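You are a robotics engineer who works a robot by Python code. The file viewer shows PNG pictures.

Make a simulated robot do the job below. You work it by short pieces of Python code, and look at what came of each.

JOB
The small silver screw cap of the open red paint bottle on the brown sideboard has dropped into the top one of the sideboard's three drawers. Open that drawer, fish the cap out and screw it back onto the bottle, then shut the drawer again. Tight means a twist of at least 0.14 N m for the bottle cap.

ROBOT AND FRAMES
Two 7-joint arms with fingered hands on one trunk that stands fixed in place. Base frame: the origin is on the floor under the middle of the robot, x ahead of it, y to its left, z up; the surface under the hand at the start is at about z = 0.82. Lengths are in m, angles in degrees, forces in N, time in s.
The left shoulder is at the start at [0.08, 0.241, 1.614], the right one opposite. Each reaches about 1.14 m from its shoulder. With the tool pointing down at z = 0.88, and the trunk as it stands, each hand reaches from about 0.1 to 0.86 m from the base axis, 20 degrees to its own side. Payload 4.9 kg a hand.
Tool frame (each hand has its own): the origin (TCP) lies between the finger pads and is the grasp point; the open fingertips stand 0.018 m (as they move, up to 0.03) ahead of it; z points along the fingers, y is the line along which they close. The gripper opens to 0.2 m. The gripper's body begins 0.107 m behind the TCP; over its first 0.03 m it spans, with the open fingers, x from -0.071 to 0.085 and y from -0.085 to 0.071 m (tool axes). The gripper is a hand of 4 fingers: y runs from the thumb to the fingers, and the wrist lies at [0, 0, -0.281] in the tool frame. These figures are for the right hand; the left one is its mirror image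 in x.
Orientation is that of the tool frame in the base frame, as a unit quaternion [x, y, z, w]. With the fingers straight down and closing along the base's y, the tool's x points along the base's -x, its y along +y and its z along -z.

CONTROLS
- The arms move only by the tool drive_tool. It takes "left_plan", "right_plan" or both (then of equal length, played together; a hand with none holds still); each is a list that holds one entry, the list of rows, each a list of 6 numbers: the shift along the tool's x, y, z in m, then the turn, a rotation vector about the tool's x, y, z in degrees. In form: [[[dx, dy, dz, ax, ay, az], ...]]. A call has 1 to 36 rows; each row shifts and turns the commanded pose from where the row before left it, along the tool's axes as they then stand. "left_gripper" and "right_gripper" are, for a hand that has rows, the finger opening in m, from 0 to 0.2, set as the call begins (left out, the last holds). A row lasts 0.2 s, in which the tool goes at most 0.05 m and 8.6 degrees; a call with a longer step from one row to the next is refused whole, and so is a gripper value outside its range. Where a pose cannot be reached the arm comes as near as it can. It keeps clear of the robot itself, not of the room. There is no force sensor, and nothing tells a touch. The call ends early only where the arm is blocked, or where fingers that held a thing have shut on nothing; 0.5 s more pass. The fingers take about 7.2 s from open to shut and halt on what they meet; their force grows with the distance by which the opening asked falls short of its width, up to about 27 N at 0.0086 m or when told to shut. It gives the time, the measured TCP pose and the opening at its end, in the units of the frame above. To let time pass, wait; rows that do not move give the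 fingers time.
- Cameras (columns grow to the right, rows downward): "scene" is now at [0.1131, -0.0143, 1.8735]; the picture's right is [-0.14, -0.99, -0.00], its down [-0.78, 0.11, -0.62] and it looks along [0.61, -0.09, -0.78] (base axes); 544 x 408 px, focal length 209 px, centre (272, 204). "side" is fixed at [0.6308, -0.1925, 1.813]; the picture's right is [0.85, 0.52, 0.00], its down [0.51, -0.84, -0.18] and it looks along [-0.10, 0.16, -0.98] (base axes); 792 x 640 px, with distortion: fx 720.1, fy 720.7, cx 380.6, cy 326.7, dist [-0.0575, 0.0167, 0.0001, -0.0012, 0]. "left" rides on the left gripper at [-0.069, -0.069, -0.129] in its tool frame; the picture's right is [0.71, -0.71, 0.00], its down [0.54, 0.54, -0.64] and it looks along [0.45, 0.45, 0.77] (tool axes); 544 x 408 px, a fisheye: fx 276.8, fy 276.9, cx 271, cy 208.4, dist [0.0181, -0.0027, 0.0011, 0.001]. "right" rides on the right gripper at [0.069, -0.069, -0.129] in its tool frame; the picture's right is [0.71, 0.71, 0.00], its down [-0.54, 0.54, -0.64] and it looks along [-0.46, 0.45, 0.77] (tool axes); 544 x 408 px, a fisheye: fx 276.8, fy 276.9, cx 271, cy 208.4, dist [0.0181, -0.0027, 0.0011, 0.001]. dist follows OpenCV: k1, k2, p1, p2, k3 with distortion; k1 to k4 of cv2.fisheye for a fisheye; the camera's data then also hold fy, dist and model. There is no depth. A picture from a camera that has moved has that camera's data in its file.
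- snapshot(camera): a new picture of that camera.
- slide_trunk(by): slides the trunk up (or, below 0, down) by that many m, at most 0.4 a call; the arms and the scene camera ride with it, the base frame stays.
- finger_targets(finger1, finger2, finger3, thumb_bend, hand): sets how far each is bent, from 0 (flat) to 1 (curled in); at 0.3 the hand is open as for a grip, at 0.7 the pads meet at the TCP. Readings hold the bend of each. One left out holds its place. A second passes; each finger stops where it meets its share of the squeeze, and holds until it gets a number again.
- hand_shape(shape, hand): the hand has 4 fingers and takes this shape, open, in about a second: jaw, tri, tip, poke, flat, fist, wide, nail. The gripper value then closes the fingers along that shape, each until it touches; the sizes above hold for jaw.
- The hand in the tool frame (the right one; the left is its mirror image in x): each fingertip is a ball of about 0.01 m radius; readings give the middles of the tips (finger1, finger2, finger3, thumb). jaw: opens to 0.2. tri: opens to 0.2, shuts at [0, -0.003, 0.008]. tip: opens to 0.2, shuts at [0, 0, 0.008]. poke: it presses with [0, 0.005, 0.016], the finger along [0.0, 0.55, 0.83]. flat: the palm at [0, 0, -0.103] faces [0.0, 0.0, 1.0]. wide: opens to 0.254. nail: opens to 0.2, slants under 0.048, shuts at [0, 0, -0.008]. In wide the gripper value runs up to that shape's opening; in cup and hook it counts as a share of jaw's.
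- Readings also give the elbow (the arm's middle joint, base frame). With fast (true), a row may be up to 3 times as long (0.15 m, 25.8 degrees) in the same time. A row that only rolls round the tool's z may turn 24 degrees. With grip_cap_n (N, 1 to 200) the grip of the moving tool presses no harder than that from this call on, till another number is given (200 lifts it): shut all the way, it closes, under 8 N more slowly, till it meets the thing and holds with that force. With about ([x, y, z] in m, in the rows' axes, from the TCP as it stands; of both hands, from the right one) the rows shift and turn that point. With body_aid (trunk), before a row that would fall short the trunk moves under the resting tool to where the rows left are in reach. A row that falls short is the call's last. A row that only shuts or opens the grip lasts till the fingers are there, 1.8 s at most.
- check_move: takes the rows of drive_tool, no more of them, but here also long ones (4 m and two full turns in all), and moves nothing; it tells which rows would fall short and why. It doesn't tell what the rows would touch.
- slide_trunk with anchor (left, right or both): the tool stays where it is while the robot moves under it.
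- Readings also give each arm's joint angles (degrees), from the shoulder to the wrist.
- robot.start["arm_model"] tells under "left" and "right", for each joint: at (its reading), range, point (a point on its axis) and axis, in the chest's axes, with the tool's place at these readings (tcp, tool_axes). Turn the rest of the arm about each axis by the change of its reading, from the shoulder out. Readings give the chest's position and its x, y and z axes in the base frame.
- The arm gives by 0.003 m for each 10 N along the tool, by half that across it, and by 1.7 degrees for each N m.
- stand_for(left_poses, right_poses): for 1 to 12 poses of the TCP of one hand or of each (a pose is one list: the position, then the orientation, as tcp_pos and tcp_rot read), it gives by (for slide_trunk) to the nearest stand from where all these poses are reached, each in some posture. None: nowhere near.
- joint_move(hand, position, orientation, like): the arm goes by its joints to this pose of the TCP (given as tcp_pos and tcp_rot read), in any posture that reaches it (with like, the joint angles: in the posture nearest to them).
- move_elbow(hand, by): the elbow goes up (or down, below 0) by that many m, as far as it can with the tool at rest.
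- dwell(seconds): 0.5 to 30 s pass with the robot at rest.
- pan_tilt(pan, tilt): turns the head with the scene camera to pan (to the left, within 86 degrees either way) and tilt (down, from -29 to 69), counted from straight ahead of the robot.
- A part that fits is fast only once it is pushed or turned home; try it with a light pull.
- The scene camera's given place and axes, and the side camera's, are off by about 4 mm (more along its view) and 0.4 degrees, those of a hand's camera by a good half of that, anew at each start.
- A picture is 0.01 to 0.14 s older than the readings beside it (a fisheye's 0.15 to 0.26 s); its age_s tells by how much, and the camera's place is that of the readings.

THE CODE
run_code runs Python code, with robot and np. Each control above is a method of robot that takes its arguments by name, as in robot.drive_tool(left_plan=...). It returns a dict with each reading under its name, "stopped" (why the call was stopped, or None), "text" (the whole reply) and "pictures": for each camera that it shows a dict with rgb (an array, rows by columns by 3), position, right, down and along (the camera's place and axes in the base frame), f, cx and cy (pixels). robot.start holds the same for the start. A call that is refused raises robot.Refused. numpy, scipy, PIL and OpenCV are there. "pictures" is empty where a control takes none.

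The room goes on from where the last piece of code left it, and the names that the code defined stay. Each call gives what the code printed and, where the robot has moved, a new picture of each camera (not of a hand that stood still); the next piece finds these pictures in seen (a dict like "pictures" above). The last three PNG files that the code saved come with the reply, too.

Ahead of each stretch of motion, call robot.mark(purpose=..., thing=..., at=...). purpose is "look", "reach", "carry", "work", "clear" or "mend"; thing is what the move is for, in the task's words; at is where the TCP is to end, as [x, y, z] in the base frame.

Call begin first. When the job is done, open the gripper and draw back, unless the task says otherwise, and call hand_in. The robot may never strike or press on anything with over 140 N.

Request:
begin()

```text
The code runs in /workdir/runs/start0.
time: 0.0
left_tcp_pos: [0.5489, 0.2084, 1.0999]
left_tcp_rot: [0.0, 1.0, 0.001, -0.001]
left_gripper_width: 0.1997
left_shape: jaw
left_bend: [0.3, 0.3, 0.3, 0.3]
left_fingertips: [[-0.1095, 0.0008, 0.0078], [-0.001, 0.1101, 0.0085], [0.1096, 0.0, 0.0081], [0.0001, -0.1104, 0.0076]]
left_joint angles: [-68.9, 53.3, 99.2, 117.2, -53.1, -99.1, 41.6]
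left_elbow: [0.2478, -0.0764, 1.3427]
right_tcp_pos: [0.6721, -0.4566, 1.0966]
right_tcp_rot: [0.0, 1.0, 0.001, 0.0]
right_gripper_width: 0.1998
right_shape: jaw
right_bend: [0.3, 0.3, 0.3, 0.3]
right_fingertips: [[0.1086, -0.0006, 0.0079], [-0.0006, 0.1094, 0.0084], [-0.1093, 0.0002, 0.0084], [-0.0002, -0.1102, 0.0084]]
right_joint angles: [36.3, 28.2, -22.9, 89.9, 11.8, -115.6, -100.7]
right_elbow: [0.2867, -0.3739, 1.2374]
trunk travel left (down, up): [-0.632, 0.208]
chest position: [0.0061, -0.0029, 1.6128]
chest axes: [[1.0, 0.0, -0.004], [0.0, 1.0, 0.0019], [0.004, -0.0019, 1.0]]
head pan, tilt: [-8.1, 51.5]
at 0 s; pictures: scene, right, left, side
```

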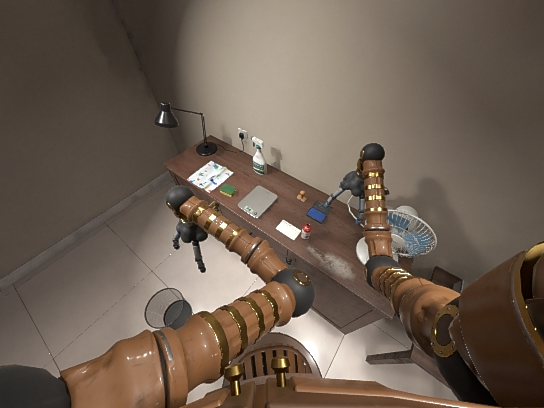

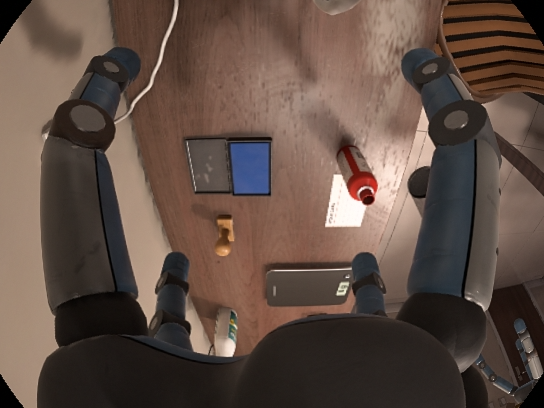

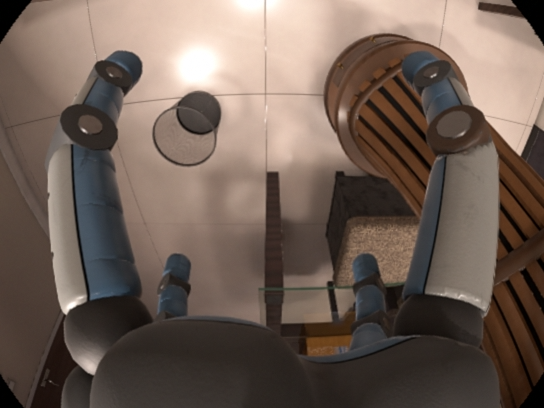

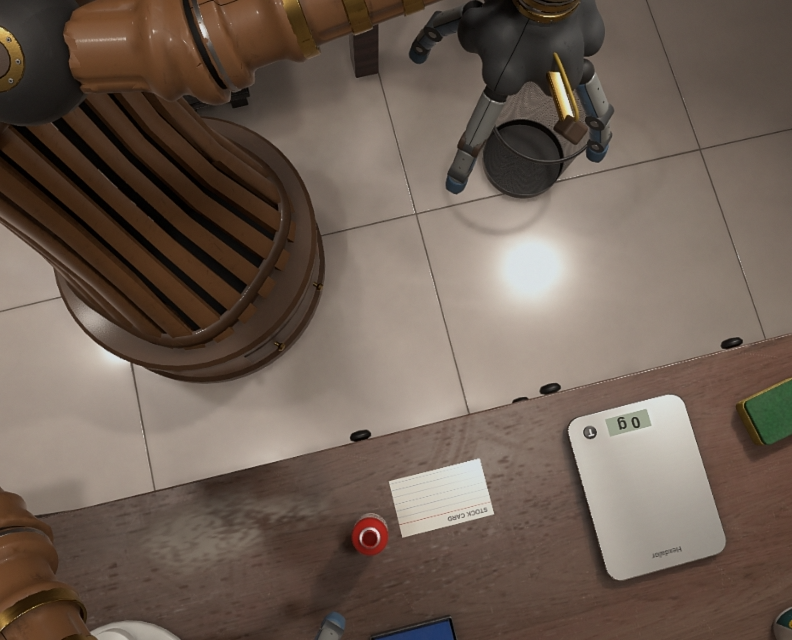

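```python
import cv2, json
from PIL import Image
S=robot.start
print(S.keys())
for k,v in S['pictures'].items():
    print(k,{a:(b if a!='rgb' else b.shape) for a,b in v.items()})
print(S['arm_model'])
def up(img,box,s,name):
    x0,y0,x1,y1=box
    im=Image.fromarray(img[y0:y1,x0:x1]).resize((int((x1-x0)*s),int((y1-y0)*s)),Image.BICUBIC); im.save(name)
up(S['pictures']['scene']['rgb'],(130,90,470,380),4,'a.png')
up(S['pictures']['right']['rgb'],(0,0,544,408),2.5,'b.png')
up(S['pictures']['left']['rgb'],(0,0,544,408),2.5,'c.png')
```

```text
dict_keys(['stopped', 'text', 'time', 'left_tcp_pos', 'left_tcp_rot', 'left_gripper_width', 'left_shape', 'left_bend', 'left_fingertips', 'left_joint angles', 'left_elbow', 'right_tcp_pos', 'right_tcp_rot', 'right_gripper_width', 'right_shape', 'right_bend', 'right_fingertips', 'right_joint angles', 'right_elbow', 'trunk travel left (down, up)', 'chest position', 'chest axes', 'head pan, tilt', 'pictures', 'arm_model'])
scene {'position': array([ 0.1131, -0.0143,  1.8735]), 'right': array([-0.1414, -0.99  , -0.0013]), 'down': array([-0.7767,  0.1117, -0.6198]), 'along': array([ 0.6138, -0.0866, -0.7847]), 'f': 209.1, 'cx': 272.0, 'cy': 204.0, 'age_s': 0.031, 'rgb': (408, 544, 3)}
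right {'position': array([ 0.6044, -0.5265,  1.2263]), 'right': array([-7.073e-01,  7.069e-01,  2.000e-04]), 'down': array([0.5417, 0.5416, 0.6428]), 'along': array([ 0.4544,  0.4548, -0.766 ]), 'f': 276.8, 'cx': 271.0, 'cy': 208.4, 'fy': 276.9, 'dist': array([ 0.0181, -0.0027,  0.0011,  0.001 ]), 'model': 'fisheye', 'age_s': 0.182, 'rgb': (408, 544, 3)}
left {'position': array([0.6186, 0.1386, 1.23  ]), 'right': array([-0.7087, -0.7055, -0.0009]), 'down': array([-0.5405,  0.5421,  0.6434]), 'along': array([-0.4536,  0.4564, -0.7655]), 'f': 276.8, 'cx': 271.0, 'cy': 208.4, 'fy': 276.9, 'dist': array([ 0.0181, -0.0027,  0.0011,  0.001 ]), 'model': 'fisheye', 'age_s': 0.156, 'rgb': (408, 544, 3)}
side {'position': array([ 0.6308, -0.1925,  1.813 ]), 'right': array([0.8528, 0.5223, 0.    ]), 'down': array([ 0.5136, -0.8385, -0.182 ]), 'along': array([-0.095 ,  0.1552, -0.9833]), 'f': 720.1, 'cx': 380.6, 'cy': 326.7, 'fy': 720.7, 'dist': array([-0.0575,  0.0167,  0.0001, -0.0012,  0.    ]), 'model': 'radial', 'age_s': 0.042, 'rgb': (640, 792, 3)}
{'left': {'at': [-68.9, 53.28, 99.21, 117.24, -53.1, -99.12, 41.64], 'range': [[-107.0, 107.0], [-66.0, 124.0], [-147.0, 147.0], [2.0, 147.0], [-164.0, 164.0], [-115.0, 115.0], [-172.0, 172.0]], 'point': [[0.0732, 0.2442, 0.1103], [0.0736, 0.2439, 0.0], [0.1126, 0.1435, -0.0799], [0.2404, -0.0726, -0.2715], [0.3545, 0.0057, -0.2745], [0.5385, 0.2129, -0.2293], [0.539, 0.2127, -0.2993]], 'axis': [[-0.004, 0.0019, 1.0], [-0.933, -0.3599, -0.003], [-0.2909, 0.7489, 0.5954], [0.3586, -0.4916, 0.7936], [-0.6555, -0.7379, -0.1609], [0.7468, -0.665, 0.0071], [-0.007, 0.0028, 1.0]], 'slides': [False, False, False, False, False, False, False], 'tcp': [0.5405, 0.2121, -0.51], 'tool_axes': [[-1.0, 0.0007, -0.007], [0.0007, 1.0, -0.0028], [0.007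, -0.0028, -1.0]]}, 'right': {'at': [36.34, 28.24, -22.92, 89.88, 11.79, -115.55, -100.7], 'range': [[-107.0, 107.0], [-66.0, 124.0], [-147.0, 147.0], [2.0, 147.0], [-164.0, 164.0], [-115.0, 115.0], [-172.0, 172.0]], 'point': [[0.0732, -0.2377, 0.1112], [0.0736, -0.2379, 0.0009], [0.1252, -0.2758, -0.117], [0.2822, -0.3709, -0.374], [0.4147, -0.4046, -0.3526], [0.6627, -0.4515, -0.2297], [0.6632, -0.4516, -0.2997]], 'axis': [[0.004, -0.0019, -1.0], [-0.5925, -0.8055, -0.0009], [0.3847, -0.282, -0.8789], [-0.2701, -0.9449, 0.185], [0.8835, -0.1668, 0.4378], [-0.1861, -0.9825, 0.0013], [0.0068, -0.0026, -1.0]], 'slides': [False, False, False, False, False, False, False], 'tcp': [0.6646, -0.4522, -0.5104], 'tool_axes': [[-1.0, 0.0005, -0.0068], [0.0005, 1.0, -0.0026], [0.0068, -0.0026, -1.0]]}}
at 0 s; pictures: a.png, b.png, c.png
```

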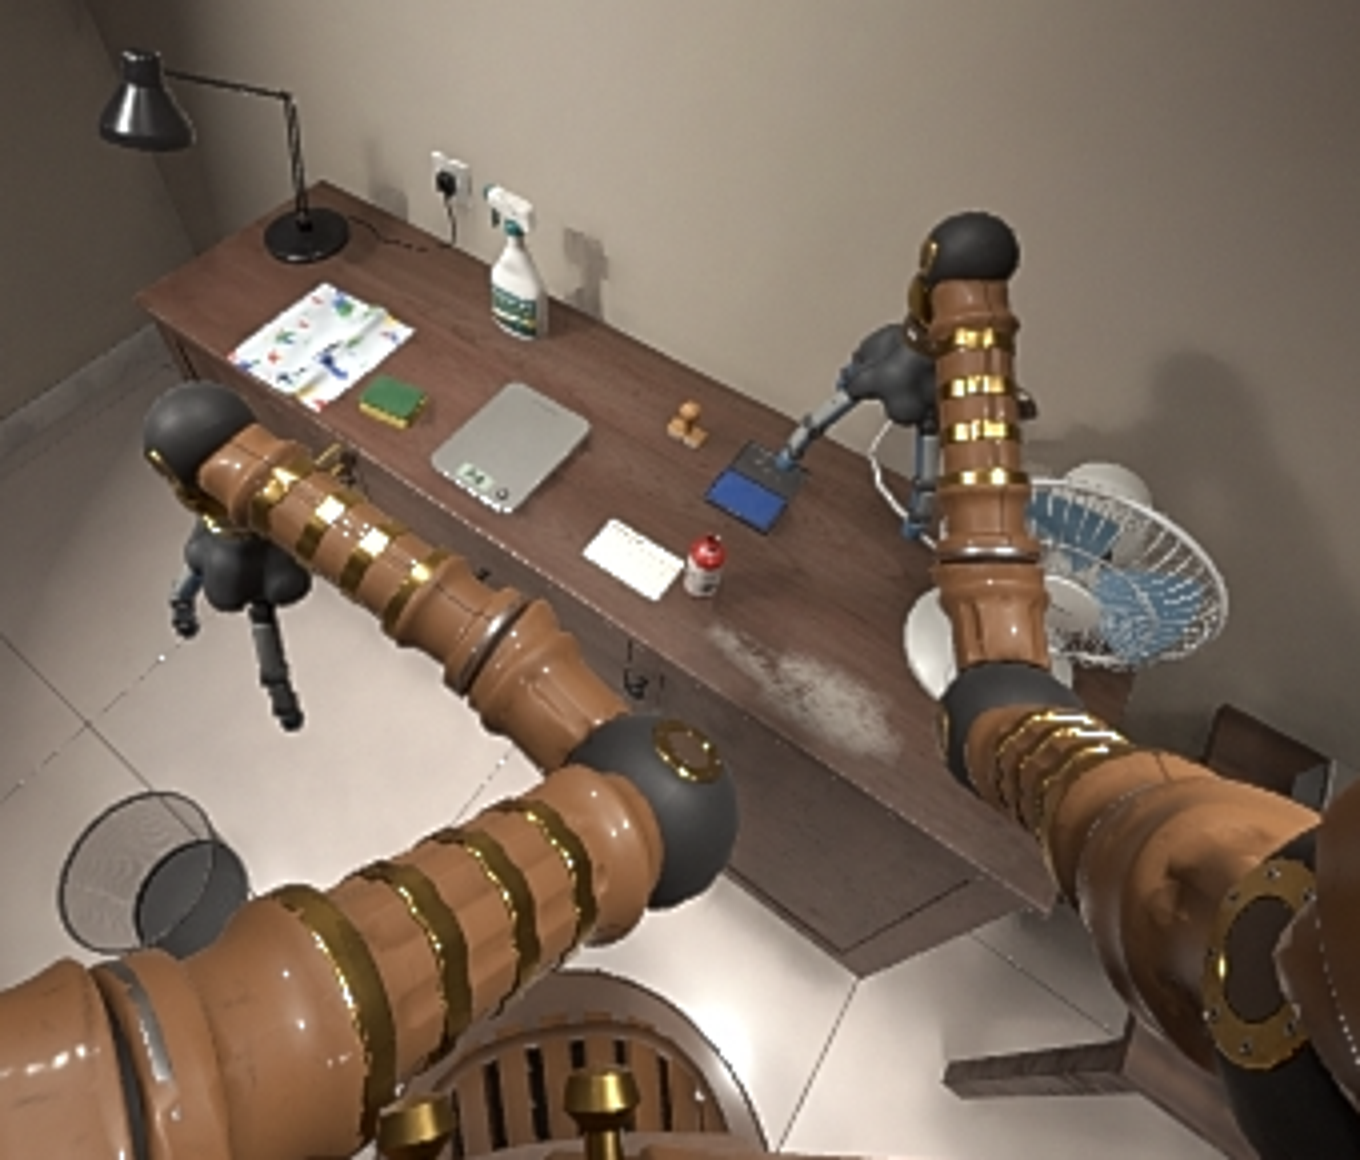

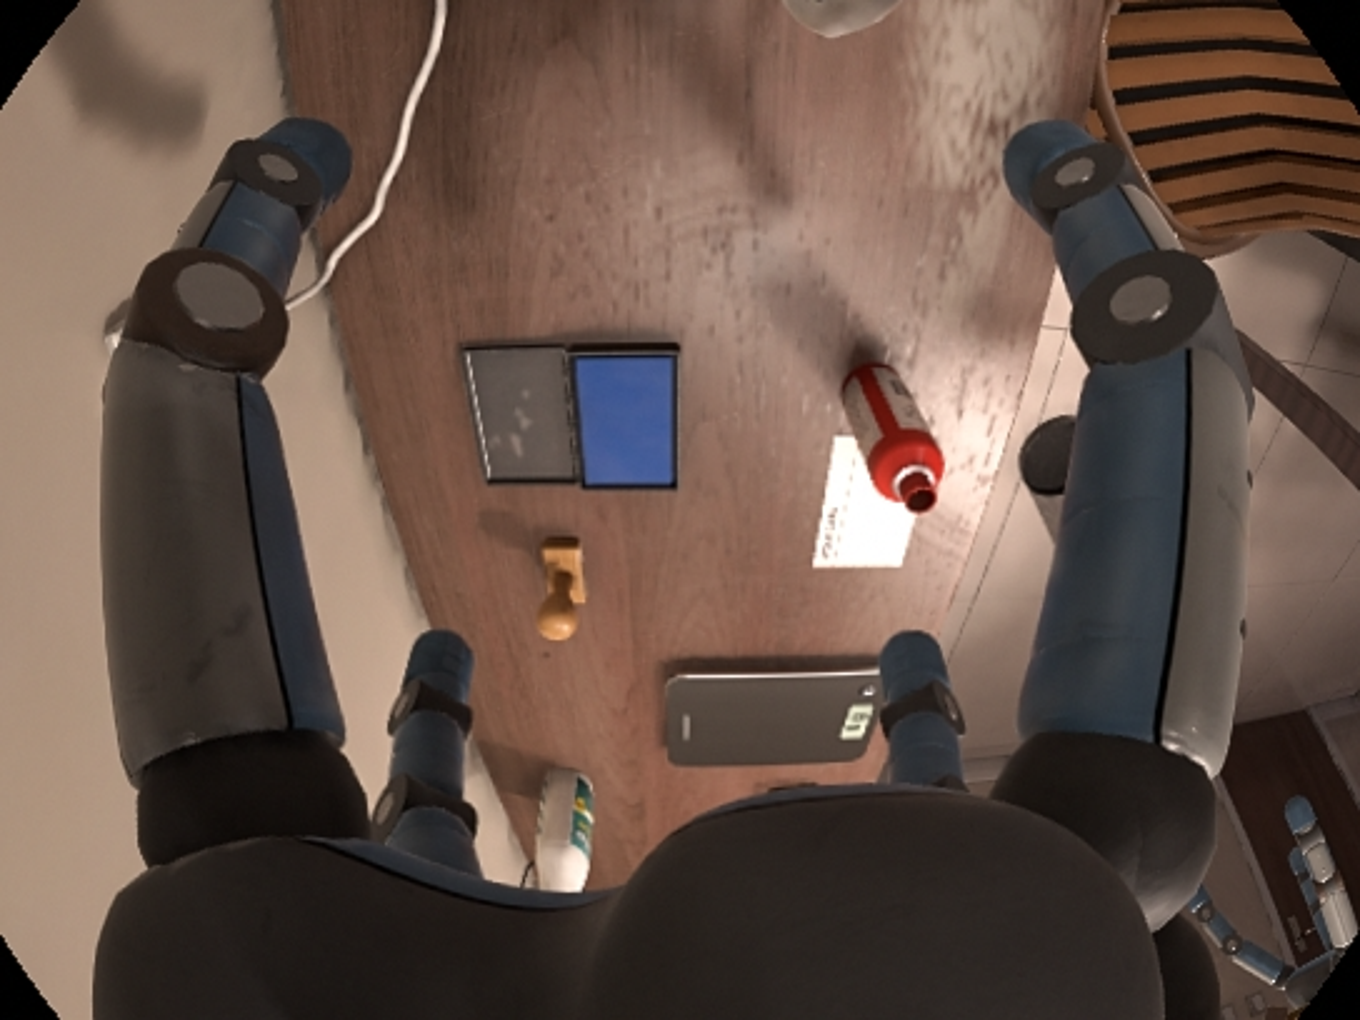

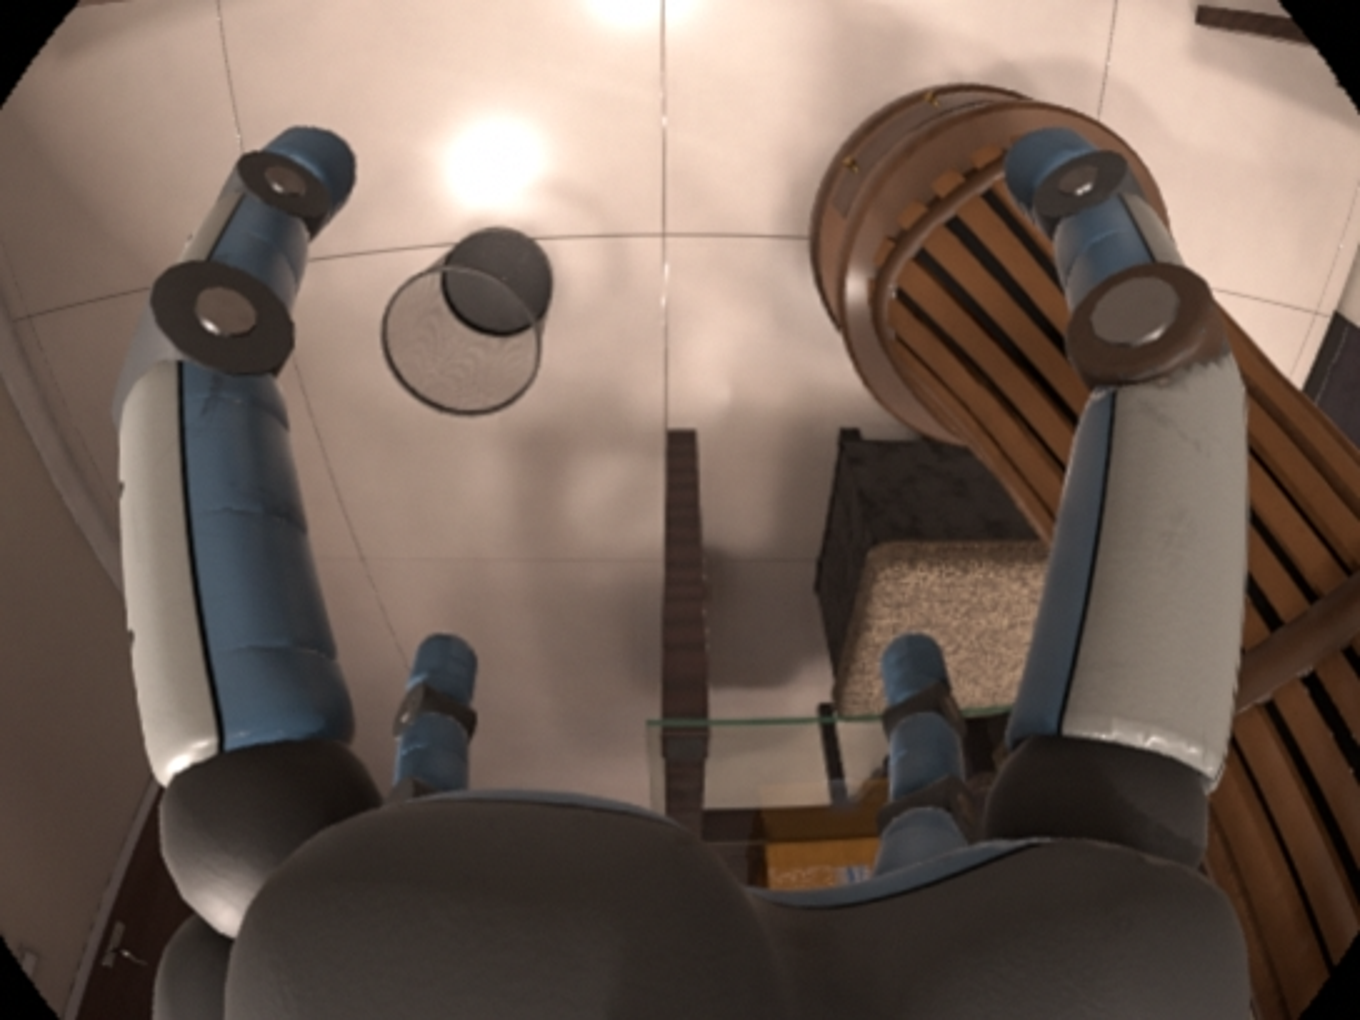

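```python
from scipy.spatial.transform import Rotation as Rot, Slerp
np.set_printoptions(precision=4,suppress=True,linewidth=150)
def Kof(c): return np.array([[c['f'],0,c['cx']],[0,c.get('fy',c['f']),c['cy']],[0,0,1.]])
def Rof(c): return np.array([c['right'],c['down'],c['along']],float).T
def ray(c,u,v):
    p=np.array([[[u,v]]],float); K=Kof(c)
    m=c.get('model')
    if m=='fisheye': q=cv2.fisheye.undistortPoints(p,K,np.array(c['dist'],float).reshape(4,1))[0,0]
    elif m=='radial': q=cv2.undistortPoints(p,K,np.array(c['dist'],float))[0,0]
    else: q=np.array([(u-c['cx'])/c['f'],(v-c['cy'])/c['f']])
    d=Rof(c)@np.array([q[0],q[1],1.]); return np.array(c['position'],float),d/np.linalg.norm(d)
def proj(c,P):
    P=np.atleast_2d(np.array(P,float)); X=(P-np.array(c['position']))@Rof(c); m=c.get('model');K=Kof(c)
    if m=='fisheye':
        r=np.hypot(X[:,0],X[:,1]); th=np.arctan2(r,X[:,2]); k=c['dist']
        td=th*(1+k[0]*th**2+k[1]*th**4+k[2]*th**6+k[3]*th**8)
        o=np.c_[K[0,0]*td*X[:,0]/r+K[0,2],K[1,1]*td*X[:,1]/r+K[1,2]]
    else:
        o=cv2.projectPoints(X.reshape(-1,1,3),np.zeros(3),np.zeros(3),K,np.array(c.get('dist',np.zeros(5)),float))[0][:,0]
    return o if len(o)>1 else o[0]
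def onz(c,u,v,z):
    o,d=ray(c,u,v); return o+d*(z-o[2])/d[2]
def tri(*obs):
    A=np.zeros((3,3));b=np.zeros(3);R=[]
    for c,u,v in obs:
        o,d=ray(c,u,v);M=np.eye(3)-np.outer(d,d);A+=M;b+=M@o;R.append((o,M))
    p=np.linalg.solve(A,b); return p,[float(np.linalg.norm(M@(p-o)).round(4)) for o,M in R]
def crop(c,box,s,name,gamma=1.0,grid=True,pts=None):
    img=c['rgb'] if isinstance(c,dict) else c
    x0,y0,x1,y1=box
    a=img[y0:y1,x0:x1].astype(float)/255
    a=(np.clip(a,0,1)**gamma*255).astype(np.uint8)
    im=cv2.resize(a,None,fx=s,fy=s,interpolation=cv2.INTER_CUBIC).copy()
    if grid:
        st=10 if (x1-x0)<=200 else 20 if (x1-x0)<=400 else 50
        for x in range((x0//st+1)*st,x1,st):
            X=int((x-x0+.5)*s); cv2.line(im,(X,0),(X,8),(255,255,0),1); cv2.putText(im,str(x),(X-12,20),0,0.4,(255,255,0),1)
        for y in range((y0//st+1)*st,y1,st):
            Y=int((y-y0+.5)*s); cv2.line(im,(0,Y),(8,Y),(255,255,0),1); cv2.putText(im,str(y),(10,Y+4),0,0.4,(255,255,0),1)
    if pts is not None:
        for p in np.atleast_2d(pts):
            if np.all(np.isfinite(p)): cv2.circle(im,(int((p[0]-x0+.5)*s),int((p[1]-y0+.5)*s)),1,(0,255,0),-1)
    Image.fromarray(im).save(name)
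P0=S['pictures']
crop(P0['side'],(320,400,440,580),6,'a.png')
crop(P0['scene'],(230,200,350,300),10,'b.png',gamma=0.7)
crop(P0['right'],(320,130,400,220),12,'c.png')
```

```text
at 0 s; pictures: a.png, b.png, c.png
```

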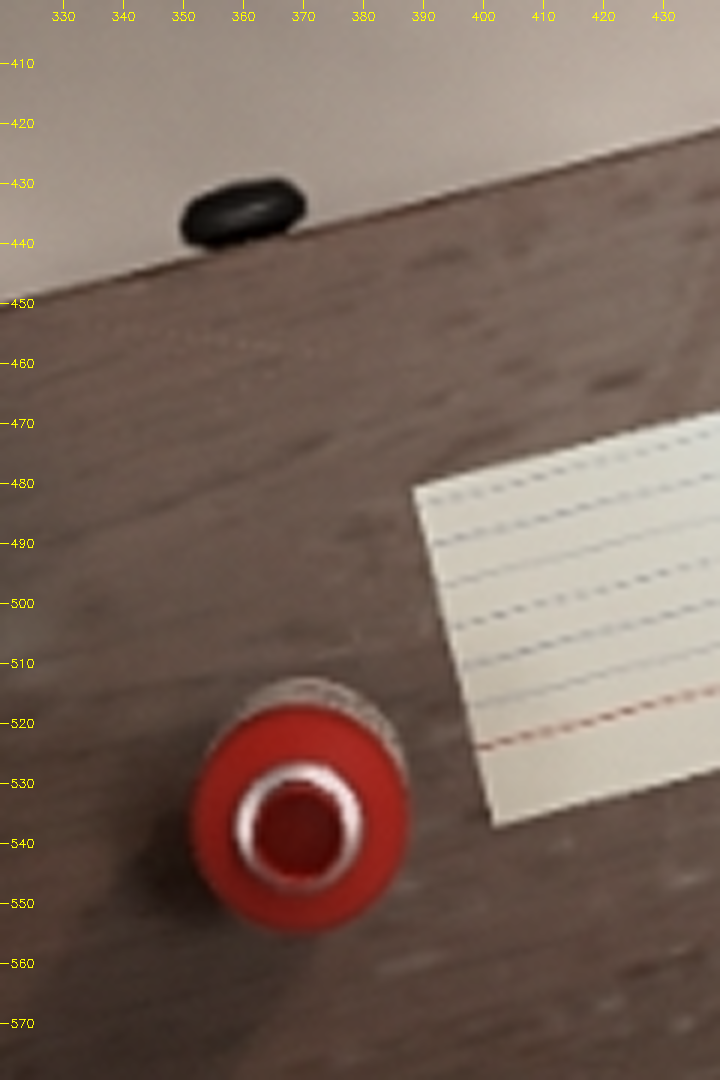

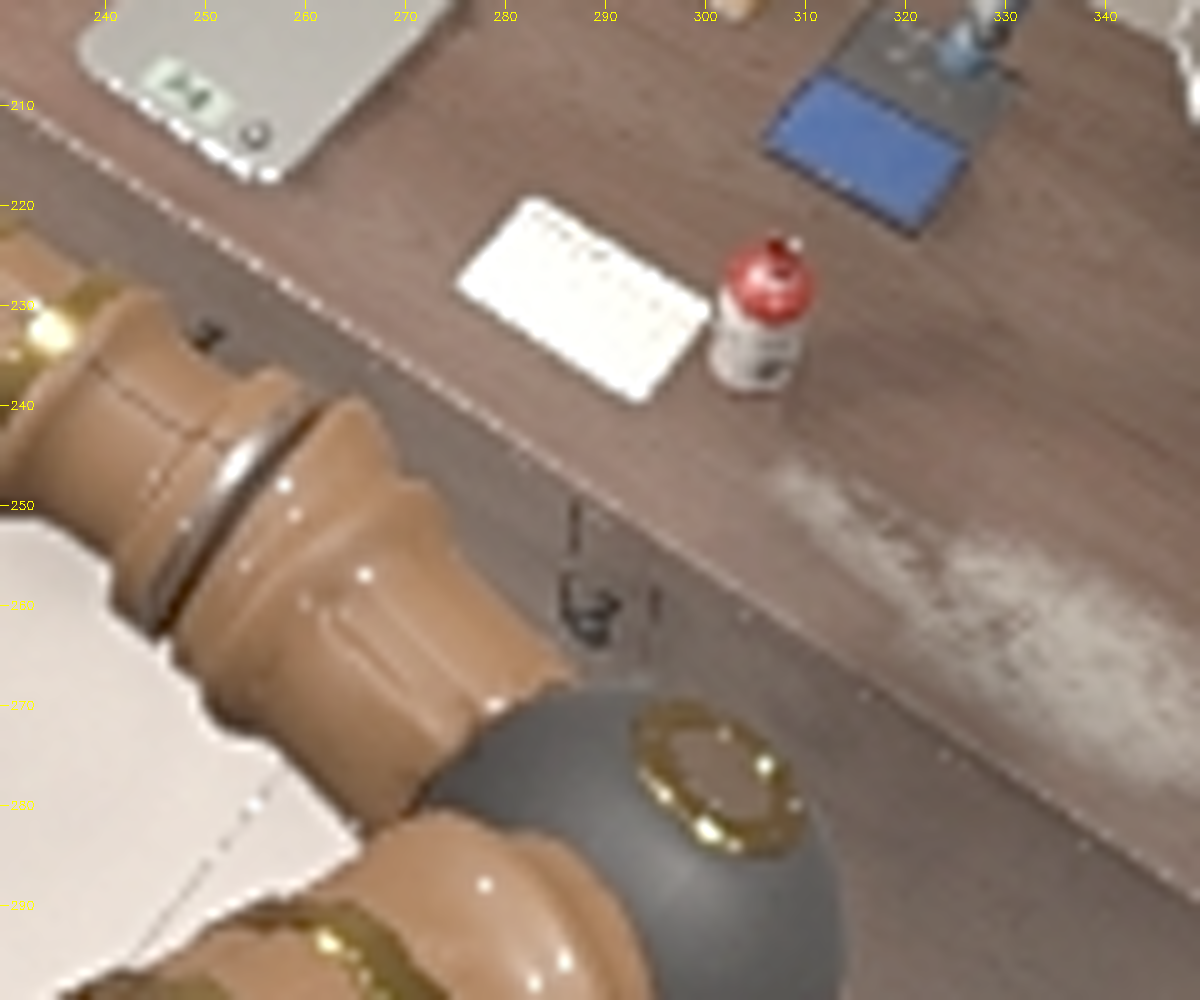

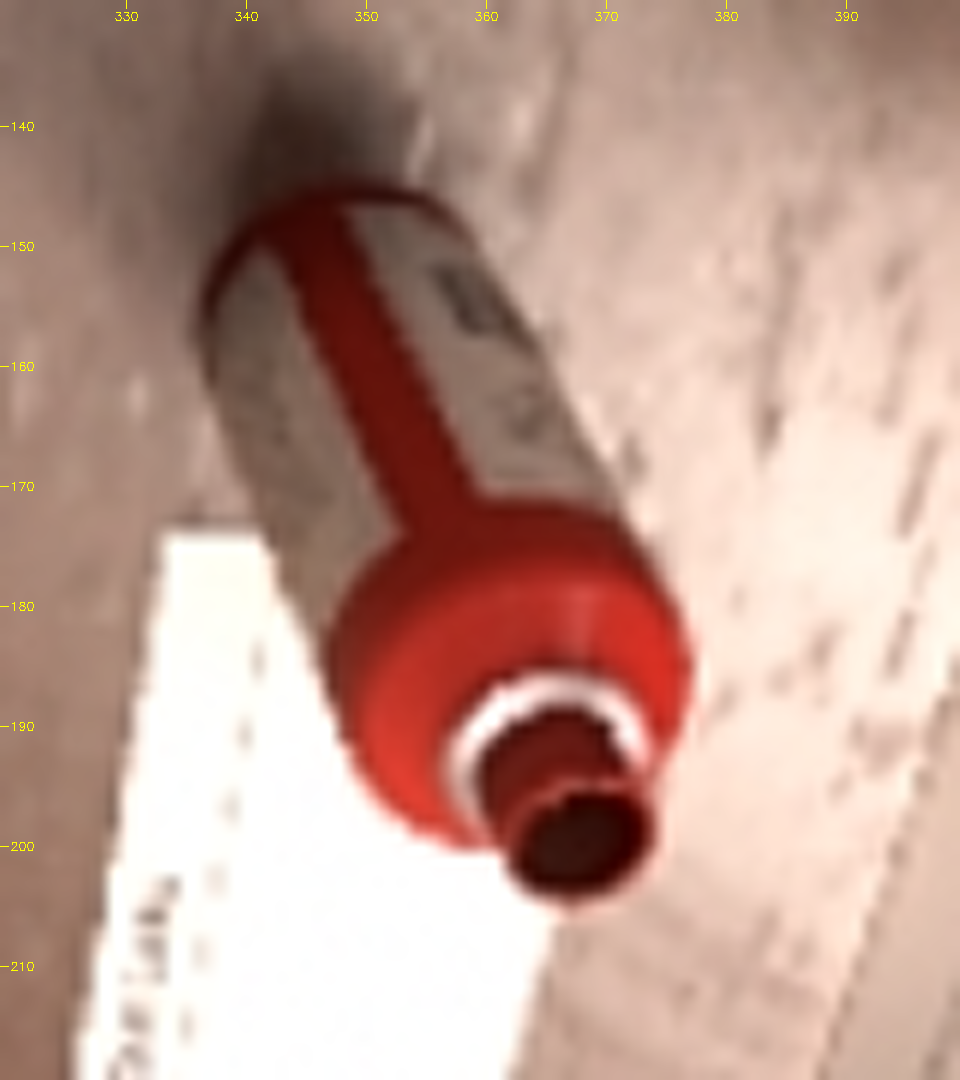

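```python
sc,sd,rc,lc=P0['scene'],P0['side'],P0['right'],P0['left']
print('mouth',tri((sd,369.3,538.2),(rc,367.7,199.5)), tri((sd,369.3,538.2),(rc,367.7,199.5),(sc,307.7,224.3)))
print('card',tri((sd,401.7,537.3),(rc,333,174),(sc,300.8,230.7)),tri((sd,401.7,537.3),(rc,333,174)))
print('card2',tri((sd,494,514),(rc,325.3,226.7),(sc,282.5,218.8)))
print('card3',tri((sd,388.3,480.5),(sc,293.5,240)))
print('knobA',tri((sd,360,435),(sc,288.3,262)))
for uv in [(50,515),(320,450.5),(440,420.5),(600,381),(790,334)]: print(uv,onz(sd,*uv,0.82))
for uv in [(163.5,164.5),(230,209),(290,249.5),(350,290),(391.5,318.5),(210.5,135)]: print(uv,onz(sc,*uv,0.82))
for uv in [(360,435),(520,401),(550,388),(731,343)]:
    print(uv,[onz(sd,*uv,z) for z in (0.75,0.7,0.6)])
print(tri((sd,550,388),(sc,249.5,234)))
crop(sd,(480,320,780,440),4,'a.png')
crop(sc,(150,150,300,270),8,'b.png',gamma=0.6)
crop(sc,(270,230,440,380),7,'c.png',gamma=0.6)
```

```text
mouth (array([ 0.6679, -0.2768,  0.943 ]), [0.001, 0.001]) (array([ 0.6691, -0.2795,  0.9507]), [0.0043, 0.0035, 0.0049])
card (array([ 0.71  , -0.2663,  0.8271]), [0.0029, 0.0018, 0.0024]) (array([ 0.7097, -0.2651,  0.8223]), [0.0015, 0.0015])
card2 (array([ 0.7999, -0.176 ,  0.8305]), [0.0033, 0.0044, 0.0064])
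card3 (array([ 0.6537, -0.2105,  0.8384]), [0.0003, 0.0003])
knobA (array([ 0.5849, -0.1766,  0.7077]), [0.0005, 0.0005])
(50, 515) [ 0.2884 -0.4909  0.82  ]
(320, 450.5) [ 0.554  -0.2249  0.82  ]
(440, 420.5) [ 0.6726 -0.1047  0.82  ]
(600, 381) [0.8355 0.0583 0.82  ]
(790, 334) [1.0388 0.2605 0.82  ]
(163.5, 164.5) [1.4303 0.627  0.82  ]
(230, 209) [0.9351 0.1372 0.82  ]
(290, 249.5) [ 0.6087 -0.1833  0.82  ]
(350, 290) [ 0.3578 -0.4295  0.82  ]
(391.5, 318.5) [ 0.214 -0.568  0.82 ]
(210.5, 135) [1.7697 0.2904 0.82  ]
(360, 435) [array([ 0.5865, -0.1777,  0.75  ]), array([ 0.5844, -0.177 ,  0.7   ]), array([ 0.5802, -0.1756,  0.6   ])]
(520, 401) [array([ 0.7621, -0.0122,  0.75  ]), array([ 0.7683, -0.0038,  0.7   ]), array([0.7806, 0.0132, 0.6   ])]
(550, 388) [array([0.7908, 0.0278, 0.75  ]), array([0.7984, 0.0382, 0.7   ]), array([0.8134, 0.0589, 0.6   ])]
(731, 343) [array([0.9946, 0.2316, 0.75  ]), array([1.0118, 0.2515, 0.7   ]), array([1.046 , 0.2914, 0.6   ])]
(array([0.7948, 0.0332, 0.7232]), [0.0002, 0.0002])
at 0 s; pictures: a.png, b.png, c.png
```

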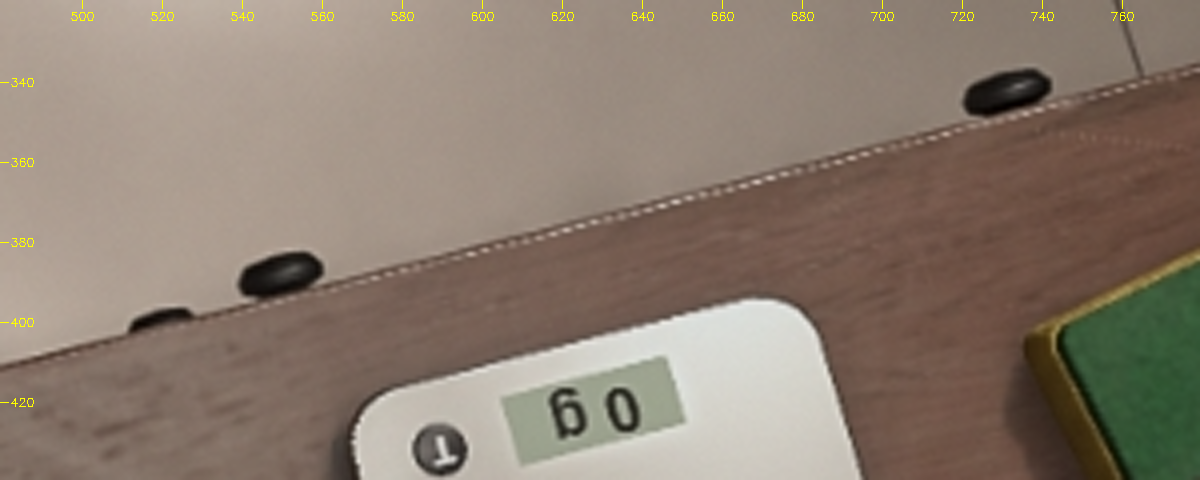

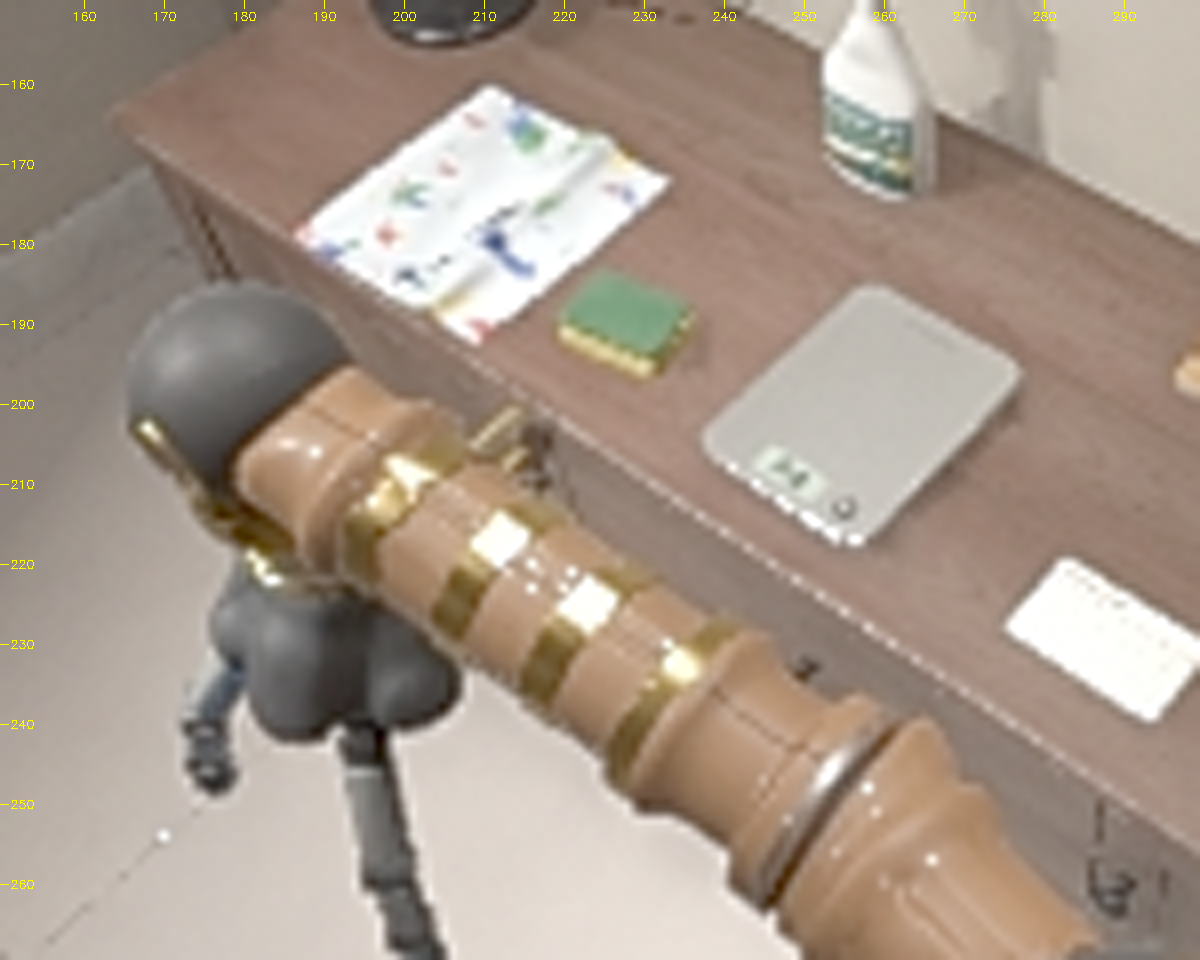

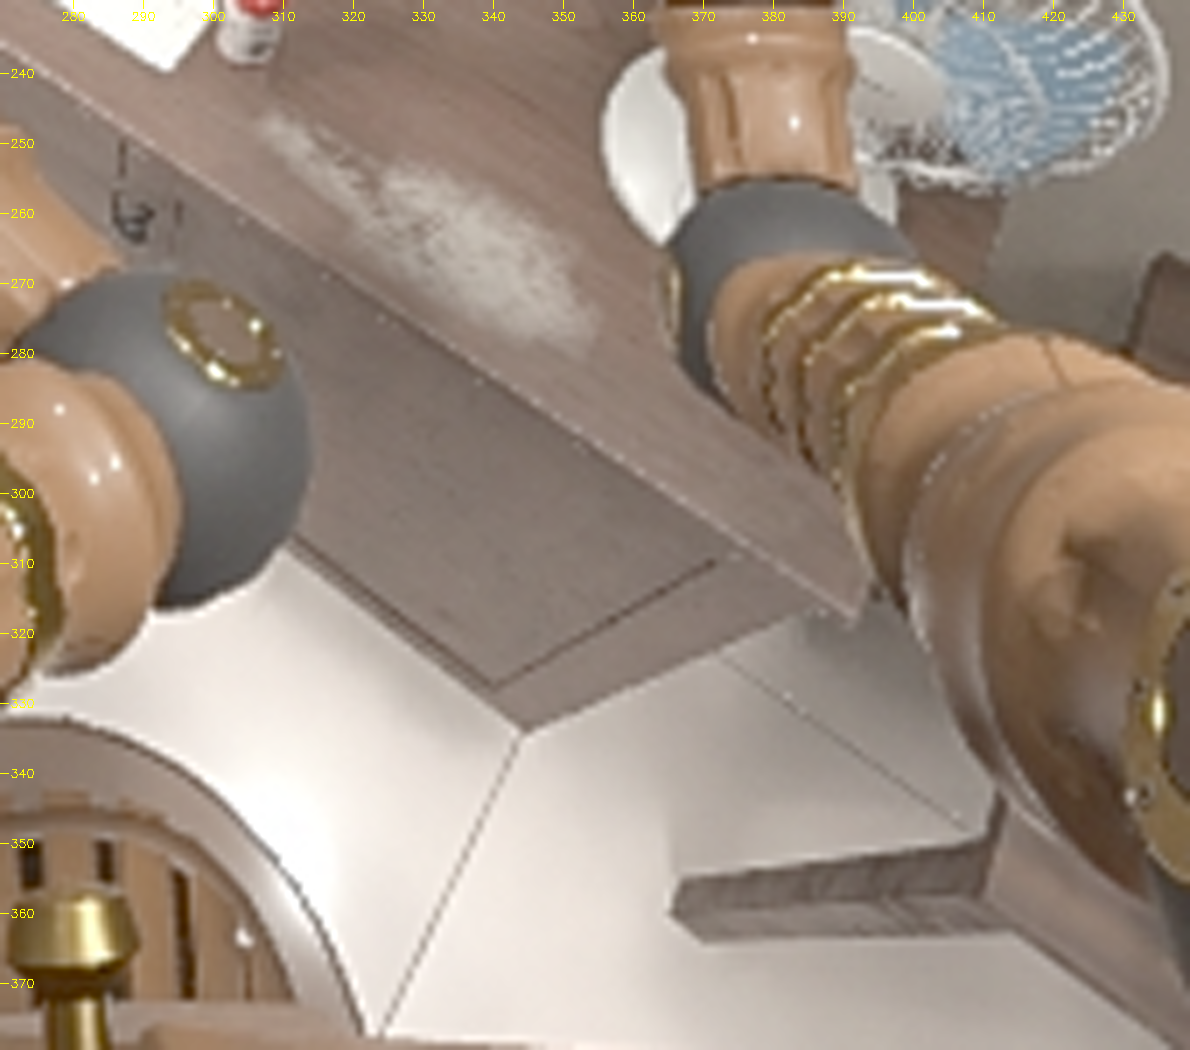

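```python
print('fan base',onz(sc,355.5,248,0.83),onz(sc,397,258,0.83),onz(sc,376,252,0.83), onz(sd,130,621,0.83), onz(rc,334,14,0.83))
for z in (1.0,1.1,1.2): print(z,onz(sc,405,232,z),onz(sc,436,243,z),onz(sc,390,210,z),onz(sc,405,256,z))
crop(sc,(330,130,470,300),7,'a.png')
AM=S['arm_model']
def fk(side,q,chest,CA=np.eye(3)):
    m=AM[side]; R=np.eye(3); t=np.zeros(3); pts=[]
    for i in range(7):
        p=np.array(m['point'][i]); a=np.array(m['axis'][i]); a=a/np.linalg.norm(a)
        pts.append(R@p+t)
        Ri=Rot.from_rotvec(a*np.radians(q[i]-m['at'][i])).as_matrix()
        t=R@(p-Ri@p)+t; R=R@Ri
    tcp=R@np.array(m['tcp'])+t; T=R@np.array(m['tool_axes']).T
    return CA@tcp+chest, CA@T, np.array([CA@p+chest for p in pts])
ch0=np.array(S['chest position']); CA0=np.array(S['chest axes']).T
for s in ('left','right'):
    print(fk(s,S[s+'_joint angles'],ch0,CA0))
U=np.array([1,1,0])/2**.5; N=np.array([-1,1,0])/2**.5; Z=np.array([0,0,1.])
def frame(z,yhint):
    z=np.array(z,float);z/=np.linalg.norm(z); y=np.array(yhint,float); y=y-z*(y@z); y/=np.linalg.norm(y); return np.c_[np.cross(y,z),y,z]
def Q(R): return Rot.from_matrix(R).as_quat().tolist()
knob=np.array([0.795,0.033,0.72])
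Rk=frame(-N,-Z+U); print(Rk, Rk@np.array([-0.069,-0.069,-0.129]))
Rk2=frame(-N,-Z-U); print(Rk2, Rk2@np.array([-0.069,-0.069,-0.129]))
Rd=frame(-Z,[0,1,0])
for R in (Rk,Rk2):
    print(robot.stand_for(left_poses=[list(knob)+Q(R),list(knob+0.3*N)+Q(R),[0.7,0.13,0.6]+Q(Rd),[0.668,-0.277,0.95]+Q(Rd)])['text'])
```

```text
fan base [ 0.562  -0.5367  0.83  ] [ 0.4758 -0.7312  0.83  ] [ 0.5239 -0.6368  0.83  ] [ 0.4608 -0.5421  0.83  ] [ 0.543  -0.4698  0.83  ]
1.0 [ 0.5354 -0.7197  1.    ] [ 0.4601 -0.8305  1.    ] [ 0.6696 -0.7126  1.    ] [ 0.4205 -0.6543  1.    ]
1.1 [ 0.487  -0.6389  1.1   ] [ 0.4204 -0.7371  1.1   ] [ 0.6059 -0.6326  1.1   ] [ 0.3853 -0.5811  1.1   ]
1.2 [ 0.4387 -0.5582  1.2   ] [ 0.3806 -0.6437  1.2   ] [ 0.5422 -0.5527  1.2   ] [ 0.3501 -0.5078  1.2   ]
(array([0.5448, 0.2098, 1.101 ]), array([[-1.    ,  0.002 ,  0.0031],
       [ 0.0021,  1.    , -0.0012],
       [-0.0031, -0.0012, -1.    ]]), array([[ 0.0797,  0.2411,  1.7233],
       [ 0.0797,  0.241 ,  1.613 ],
       [ 0.1184,  0.1407,  1.5328],
       [ 0.2455, -0.0751,  1.3403],
       [ 0.3596,  0.0032,  1.337 ],
       [ 0.5439,  0.2102,  1.3817],
       [ 0.5441,  0.2101,  1.3117]]))
(array([ 0.6683, -0.4535,  1.0986]), array([[-1.    , -0.    ,  0.0018],
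       [-0.    ,  1.    ,  0.0001],
       [-0.0018,  0.0001, -1.    ]]), array([[ 0.0797, -0.2408,  1.7233],
       [ 0.0797, -0.2408,  1.613 ],
       [ 0.1308, -0.2784,  1.4947],
       [ 0.2867, -0.3728,  1.2368],
       [ 0.4193, -0.4065,  1.2576],
       [ 0.6678, -0.4536,  1.3793],
       [ 0.668 , -0.4535,  1.3093]]))
[[-0.5     0.5     0.7071]
 [-0.5     0.5    -0.7071]
 [-0.7071 -0.7071 -0.    ]] [-0.0912  0.0912  0.0976]
[[-0.5    -0.5     0.7071]
 [-0.5    -0.5    -0.7071]
 [ 0.7071 -0.7071 -0.    ]] [-0.0222  0.1602  0.    ]
by: -0.5
by: -0.5
at 0 s; pictures: scene, side, a.png
```

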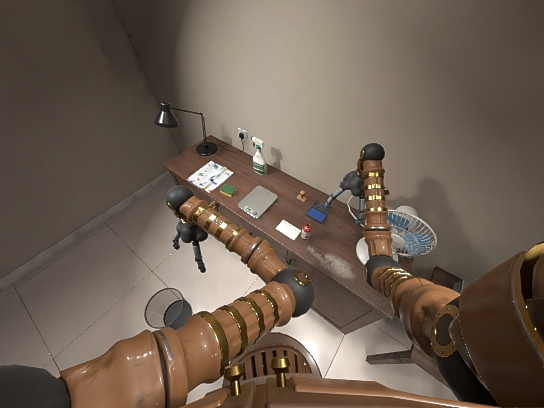

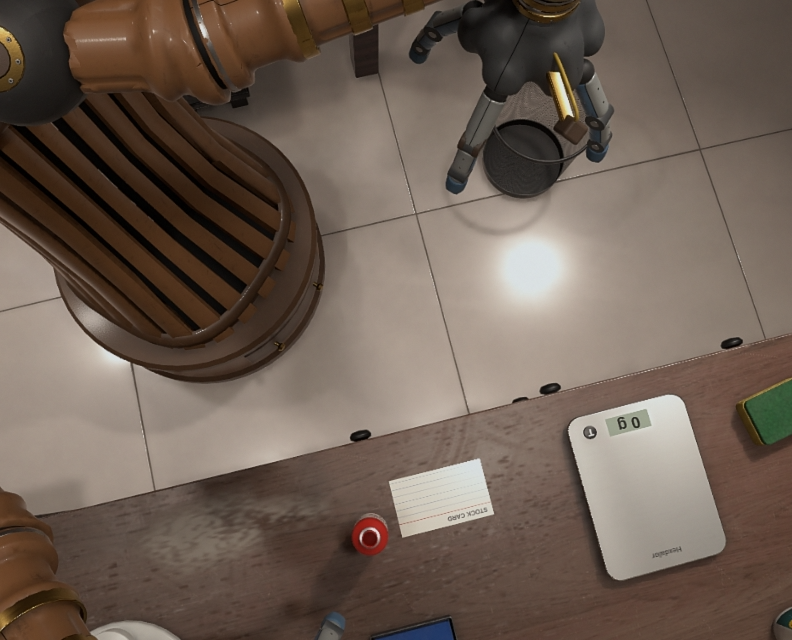

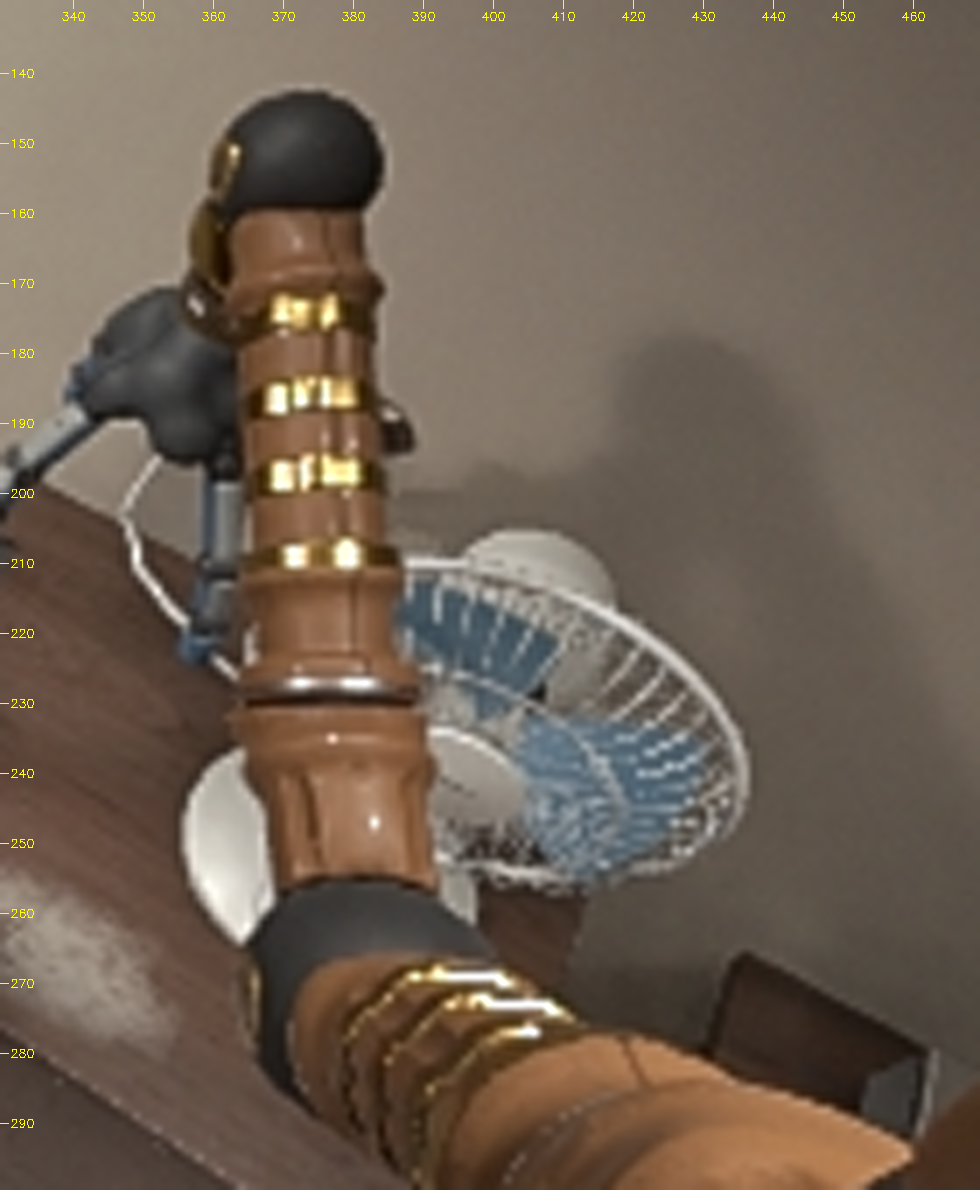

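```python
def tiltframe(h,tilt,roll=0,side='left'):
    # h horizontal heading of tool z, tilt down (deg); roll 0 = camera on top
    h=np.array(h,float);h/=np.linalg.norm(h); t=np.radians(tilt)
    z=h*np.cos(t)-Z*np.sin(t); upv=h*np.sin(t)+Z*np.cos(t); lft=np.cross(upv,z)
    y=(-upv+lft) if side=='left' else (-upv-lft)
    R=frame(z,y); return R@Rot.from_euler('z',roll,degrees=True).as_matrix()
print(tiltframe(-N,0)@np.array([-0.069,-0.069,0]),tiltframe(-N,0,side='right')@np.array([0.069,-0.069,0]))
for t in (0,10,20,30):
    R=tiltframe(-N,t)
    print(t,[robot.stand_for(left_poses=[list(knob+d*N)+Q(R)])['text'] for d in (0,0.15,0.3)])
for p in ([0.7,0.13,0.6],[0.8,0.2,0.6],[0.55,0.05,0.6],[0.668,-0.277,0.95]):
    print(p,robot.stand_for(left_poses=[p+Q(Rd)])['text'],robot.stand_for(right_poses=[p+Q(Rd)])['text'])
from scipy.optimize import least_squares
def ik(side,p,R,q0,chest,w=0.002):
    lo,hi=np.array(AM[side]['range']).T
    q0=np.clip(np.array(q0,float),lo+0.5,hi-0.5)
    def f(q):
        t,T,_=fk(side,q,chest,CA0)
        return np.r_[(t-p)*100,Rot.from_matrix(R.T@T).as_rotvec()*30,(q-q0)*w]
    r=least_squares(f,q0,bounds=(lo,hi)); return r.x,np.linalg.norm(r.fun[:6])
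for dz in (-0.25,-0.3,-0.35,-0.4):
    ch=ch0+[0,0,dz]
    for d in (0,0.3):
        q,e=ik('left',knob+d*N,tiltframe(-N,0),S['left_joint angles'],ch); print(dz,d,q.round(0),round(e,3),fk('left',q,ch,CA0)[2][3])
```

```text
[0.     0.     0.0976] [0.     0.     0.0976]
0 ['by: -0.5', 'by: -0.4', 'by: -0.3']
10 ['by: -0.4', 'by: -0.3', 'by: -0.3']
20 ['by: -0.4', 'by: -0.3', 'by: -0.3']
30 ['by: -0.4', 'by: -0.3', 'by: -0.2']
[0.7, 0.13, 0.6] by: -0.5 by: -0.6
[0.8, 0.2, 0.6] by: -0.6 by: None
[0.55, 0.05, 0.6] by: -0.3 by: -0.4
[0.668, -0.277, 0.95] by: -0.3 by: -0.1
-0.25 0 [-27.  52. 134.  46.  12. -86. -10.] 0.002 [0.3903 0.1194 1.0622]
-0.25 0.3 [ -37.   33.  126.   73.   40. -115.    8.] 0.001 [0.2807 0.1339 0.9759]
-0.3 0 [-34.  57. 133.  60.  15. -92.  -5.] 0.001 [0.3951 0.0681 1.0439]
-0.3 0.3 [ -46.   33.  126.   84.   49. -115.   18.] 0.001 [0.2578 0.105  0.9237]
-0.35 0 [-38.  61. 131.  71.  17. -95.  -0.] 0.001 [0.3952 0.0307 1.0222]
-0.35 0.3 [ -52.   33.  127.   93.   55. -115.   26.] 0.001 [0.2425 0.0855 0.8743]
-0.4 0 [-42.  65. 130.  80.  17. -98.   4.] 0.001 [0.3933 0.0011 0.9989]
-0.4 0.3 [ -56.   33.  126.  101.   59. -115.   34.] 0.001 [0.2323 0.0723 0.8257]
at 0 s; pictures: scene, side
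```

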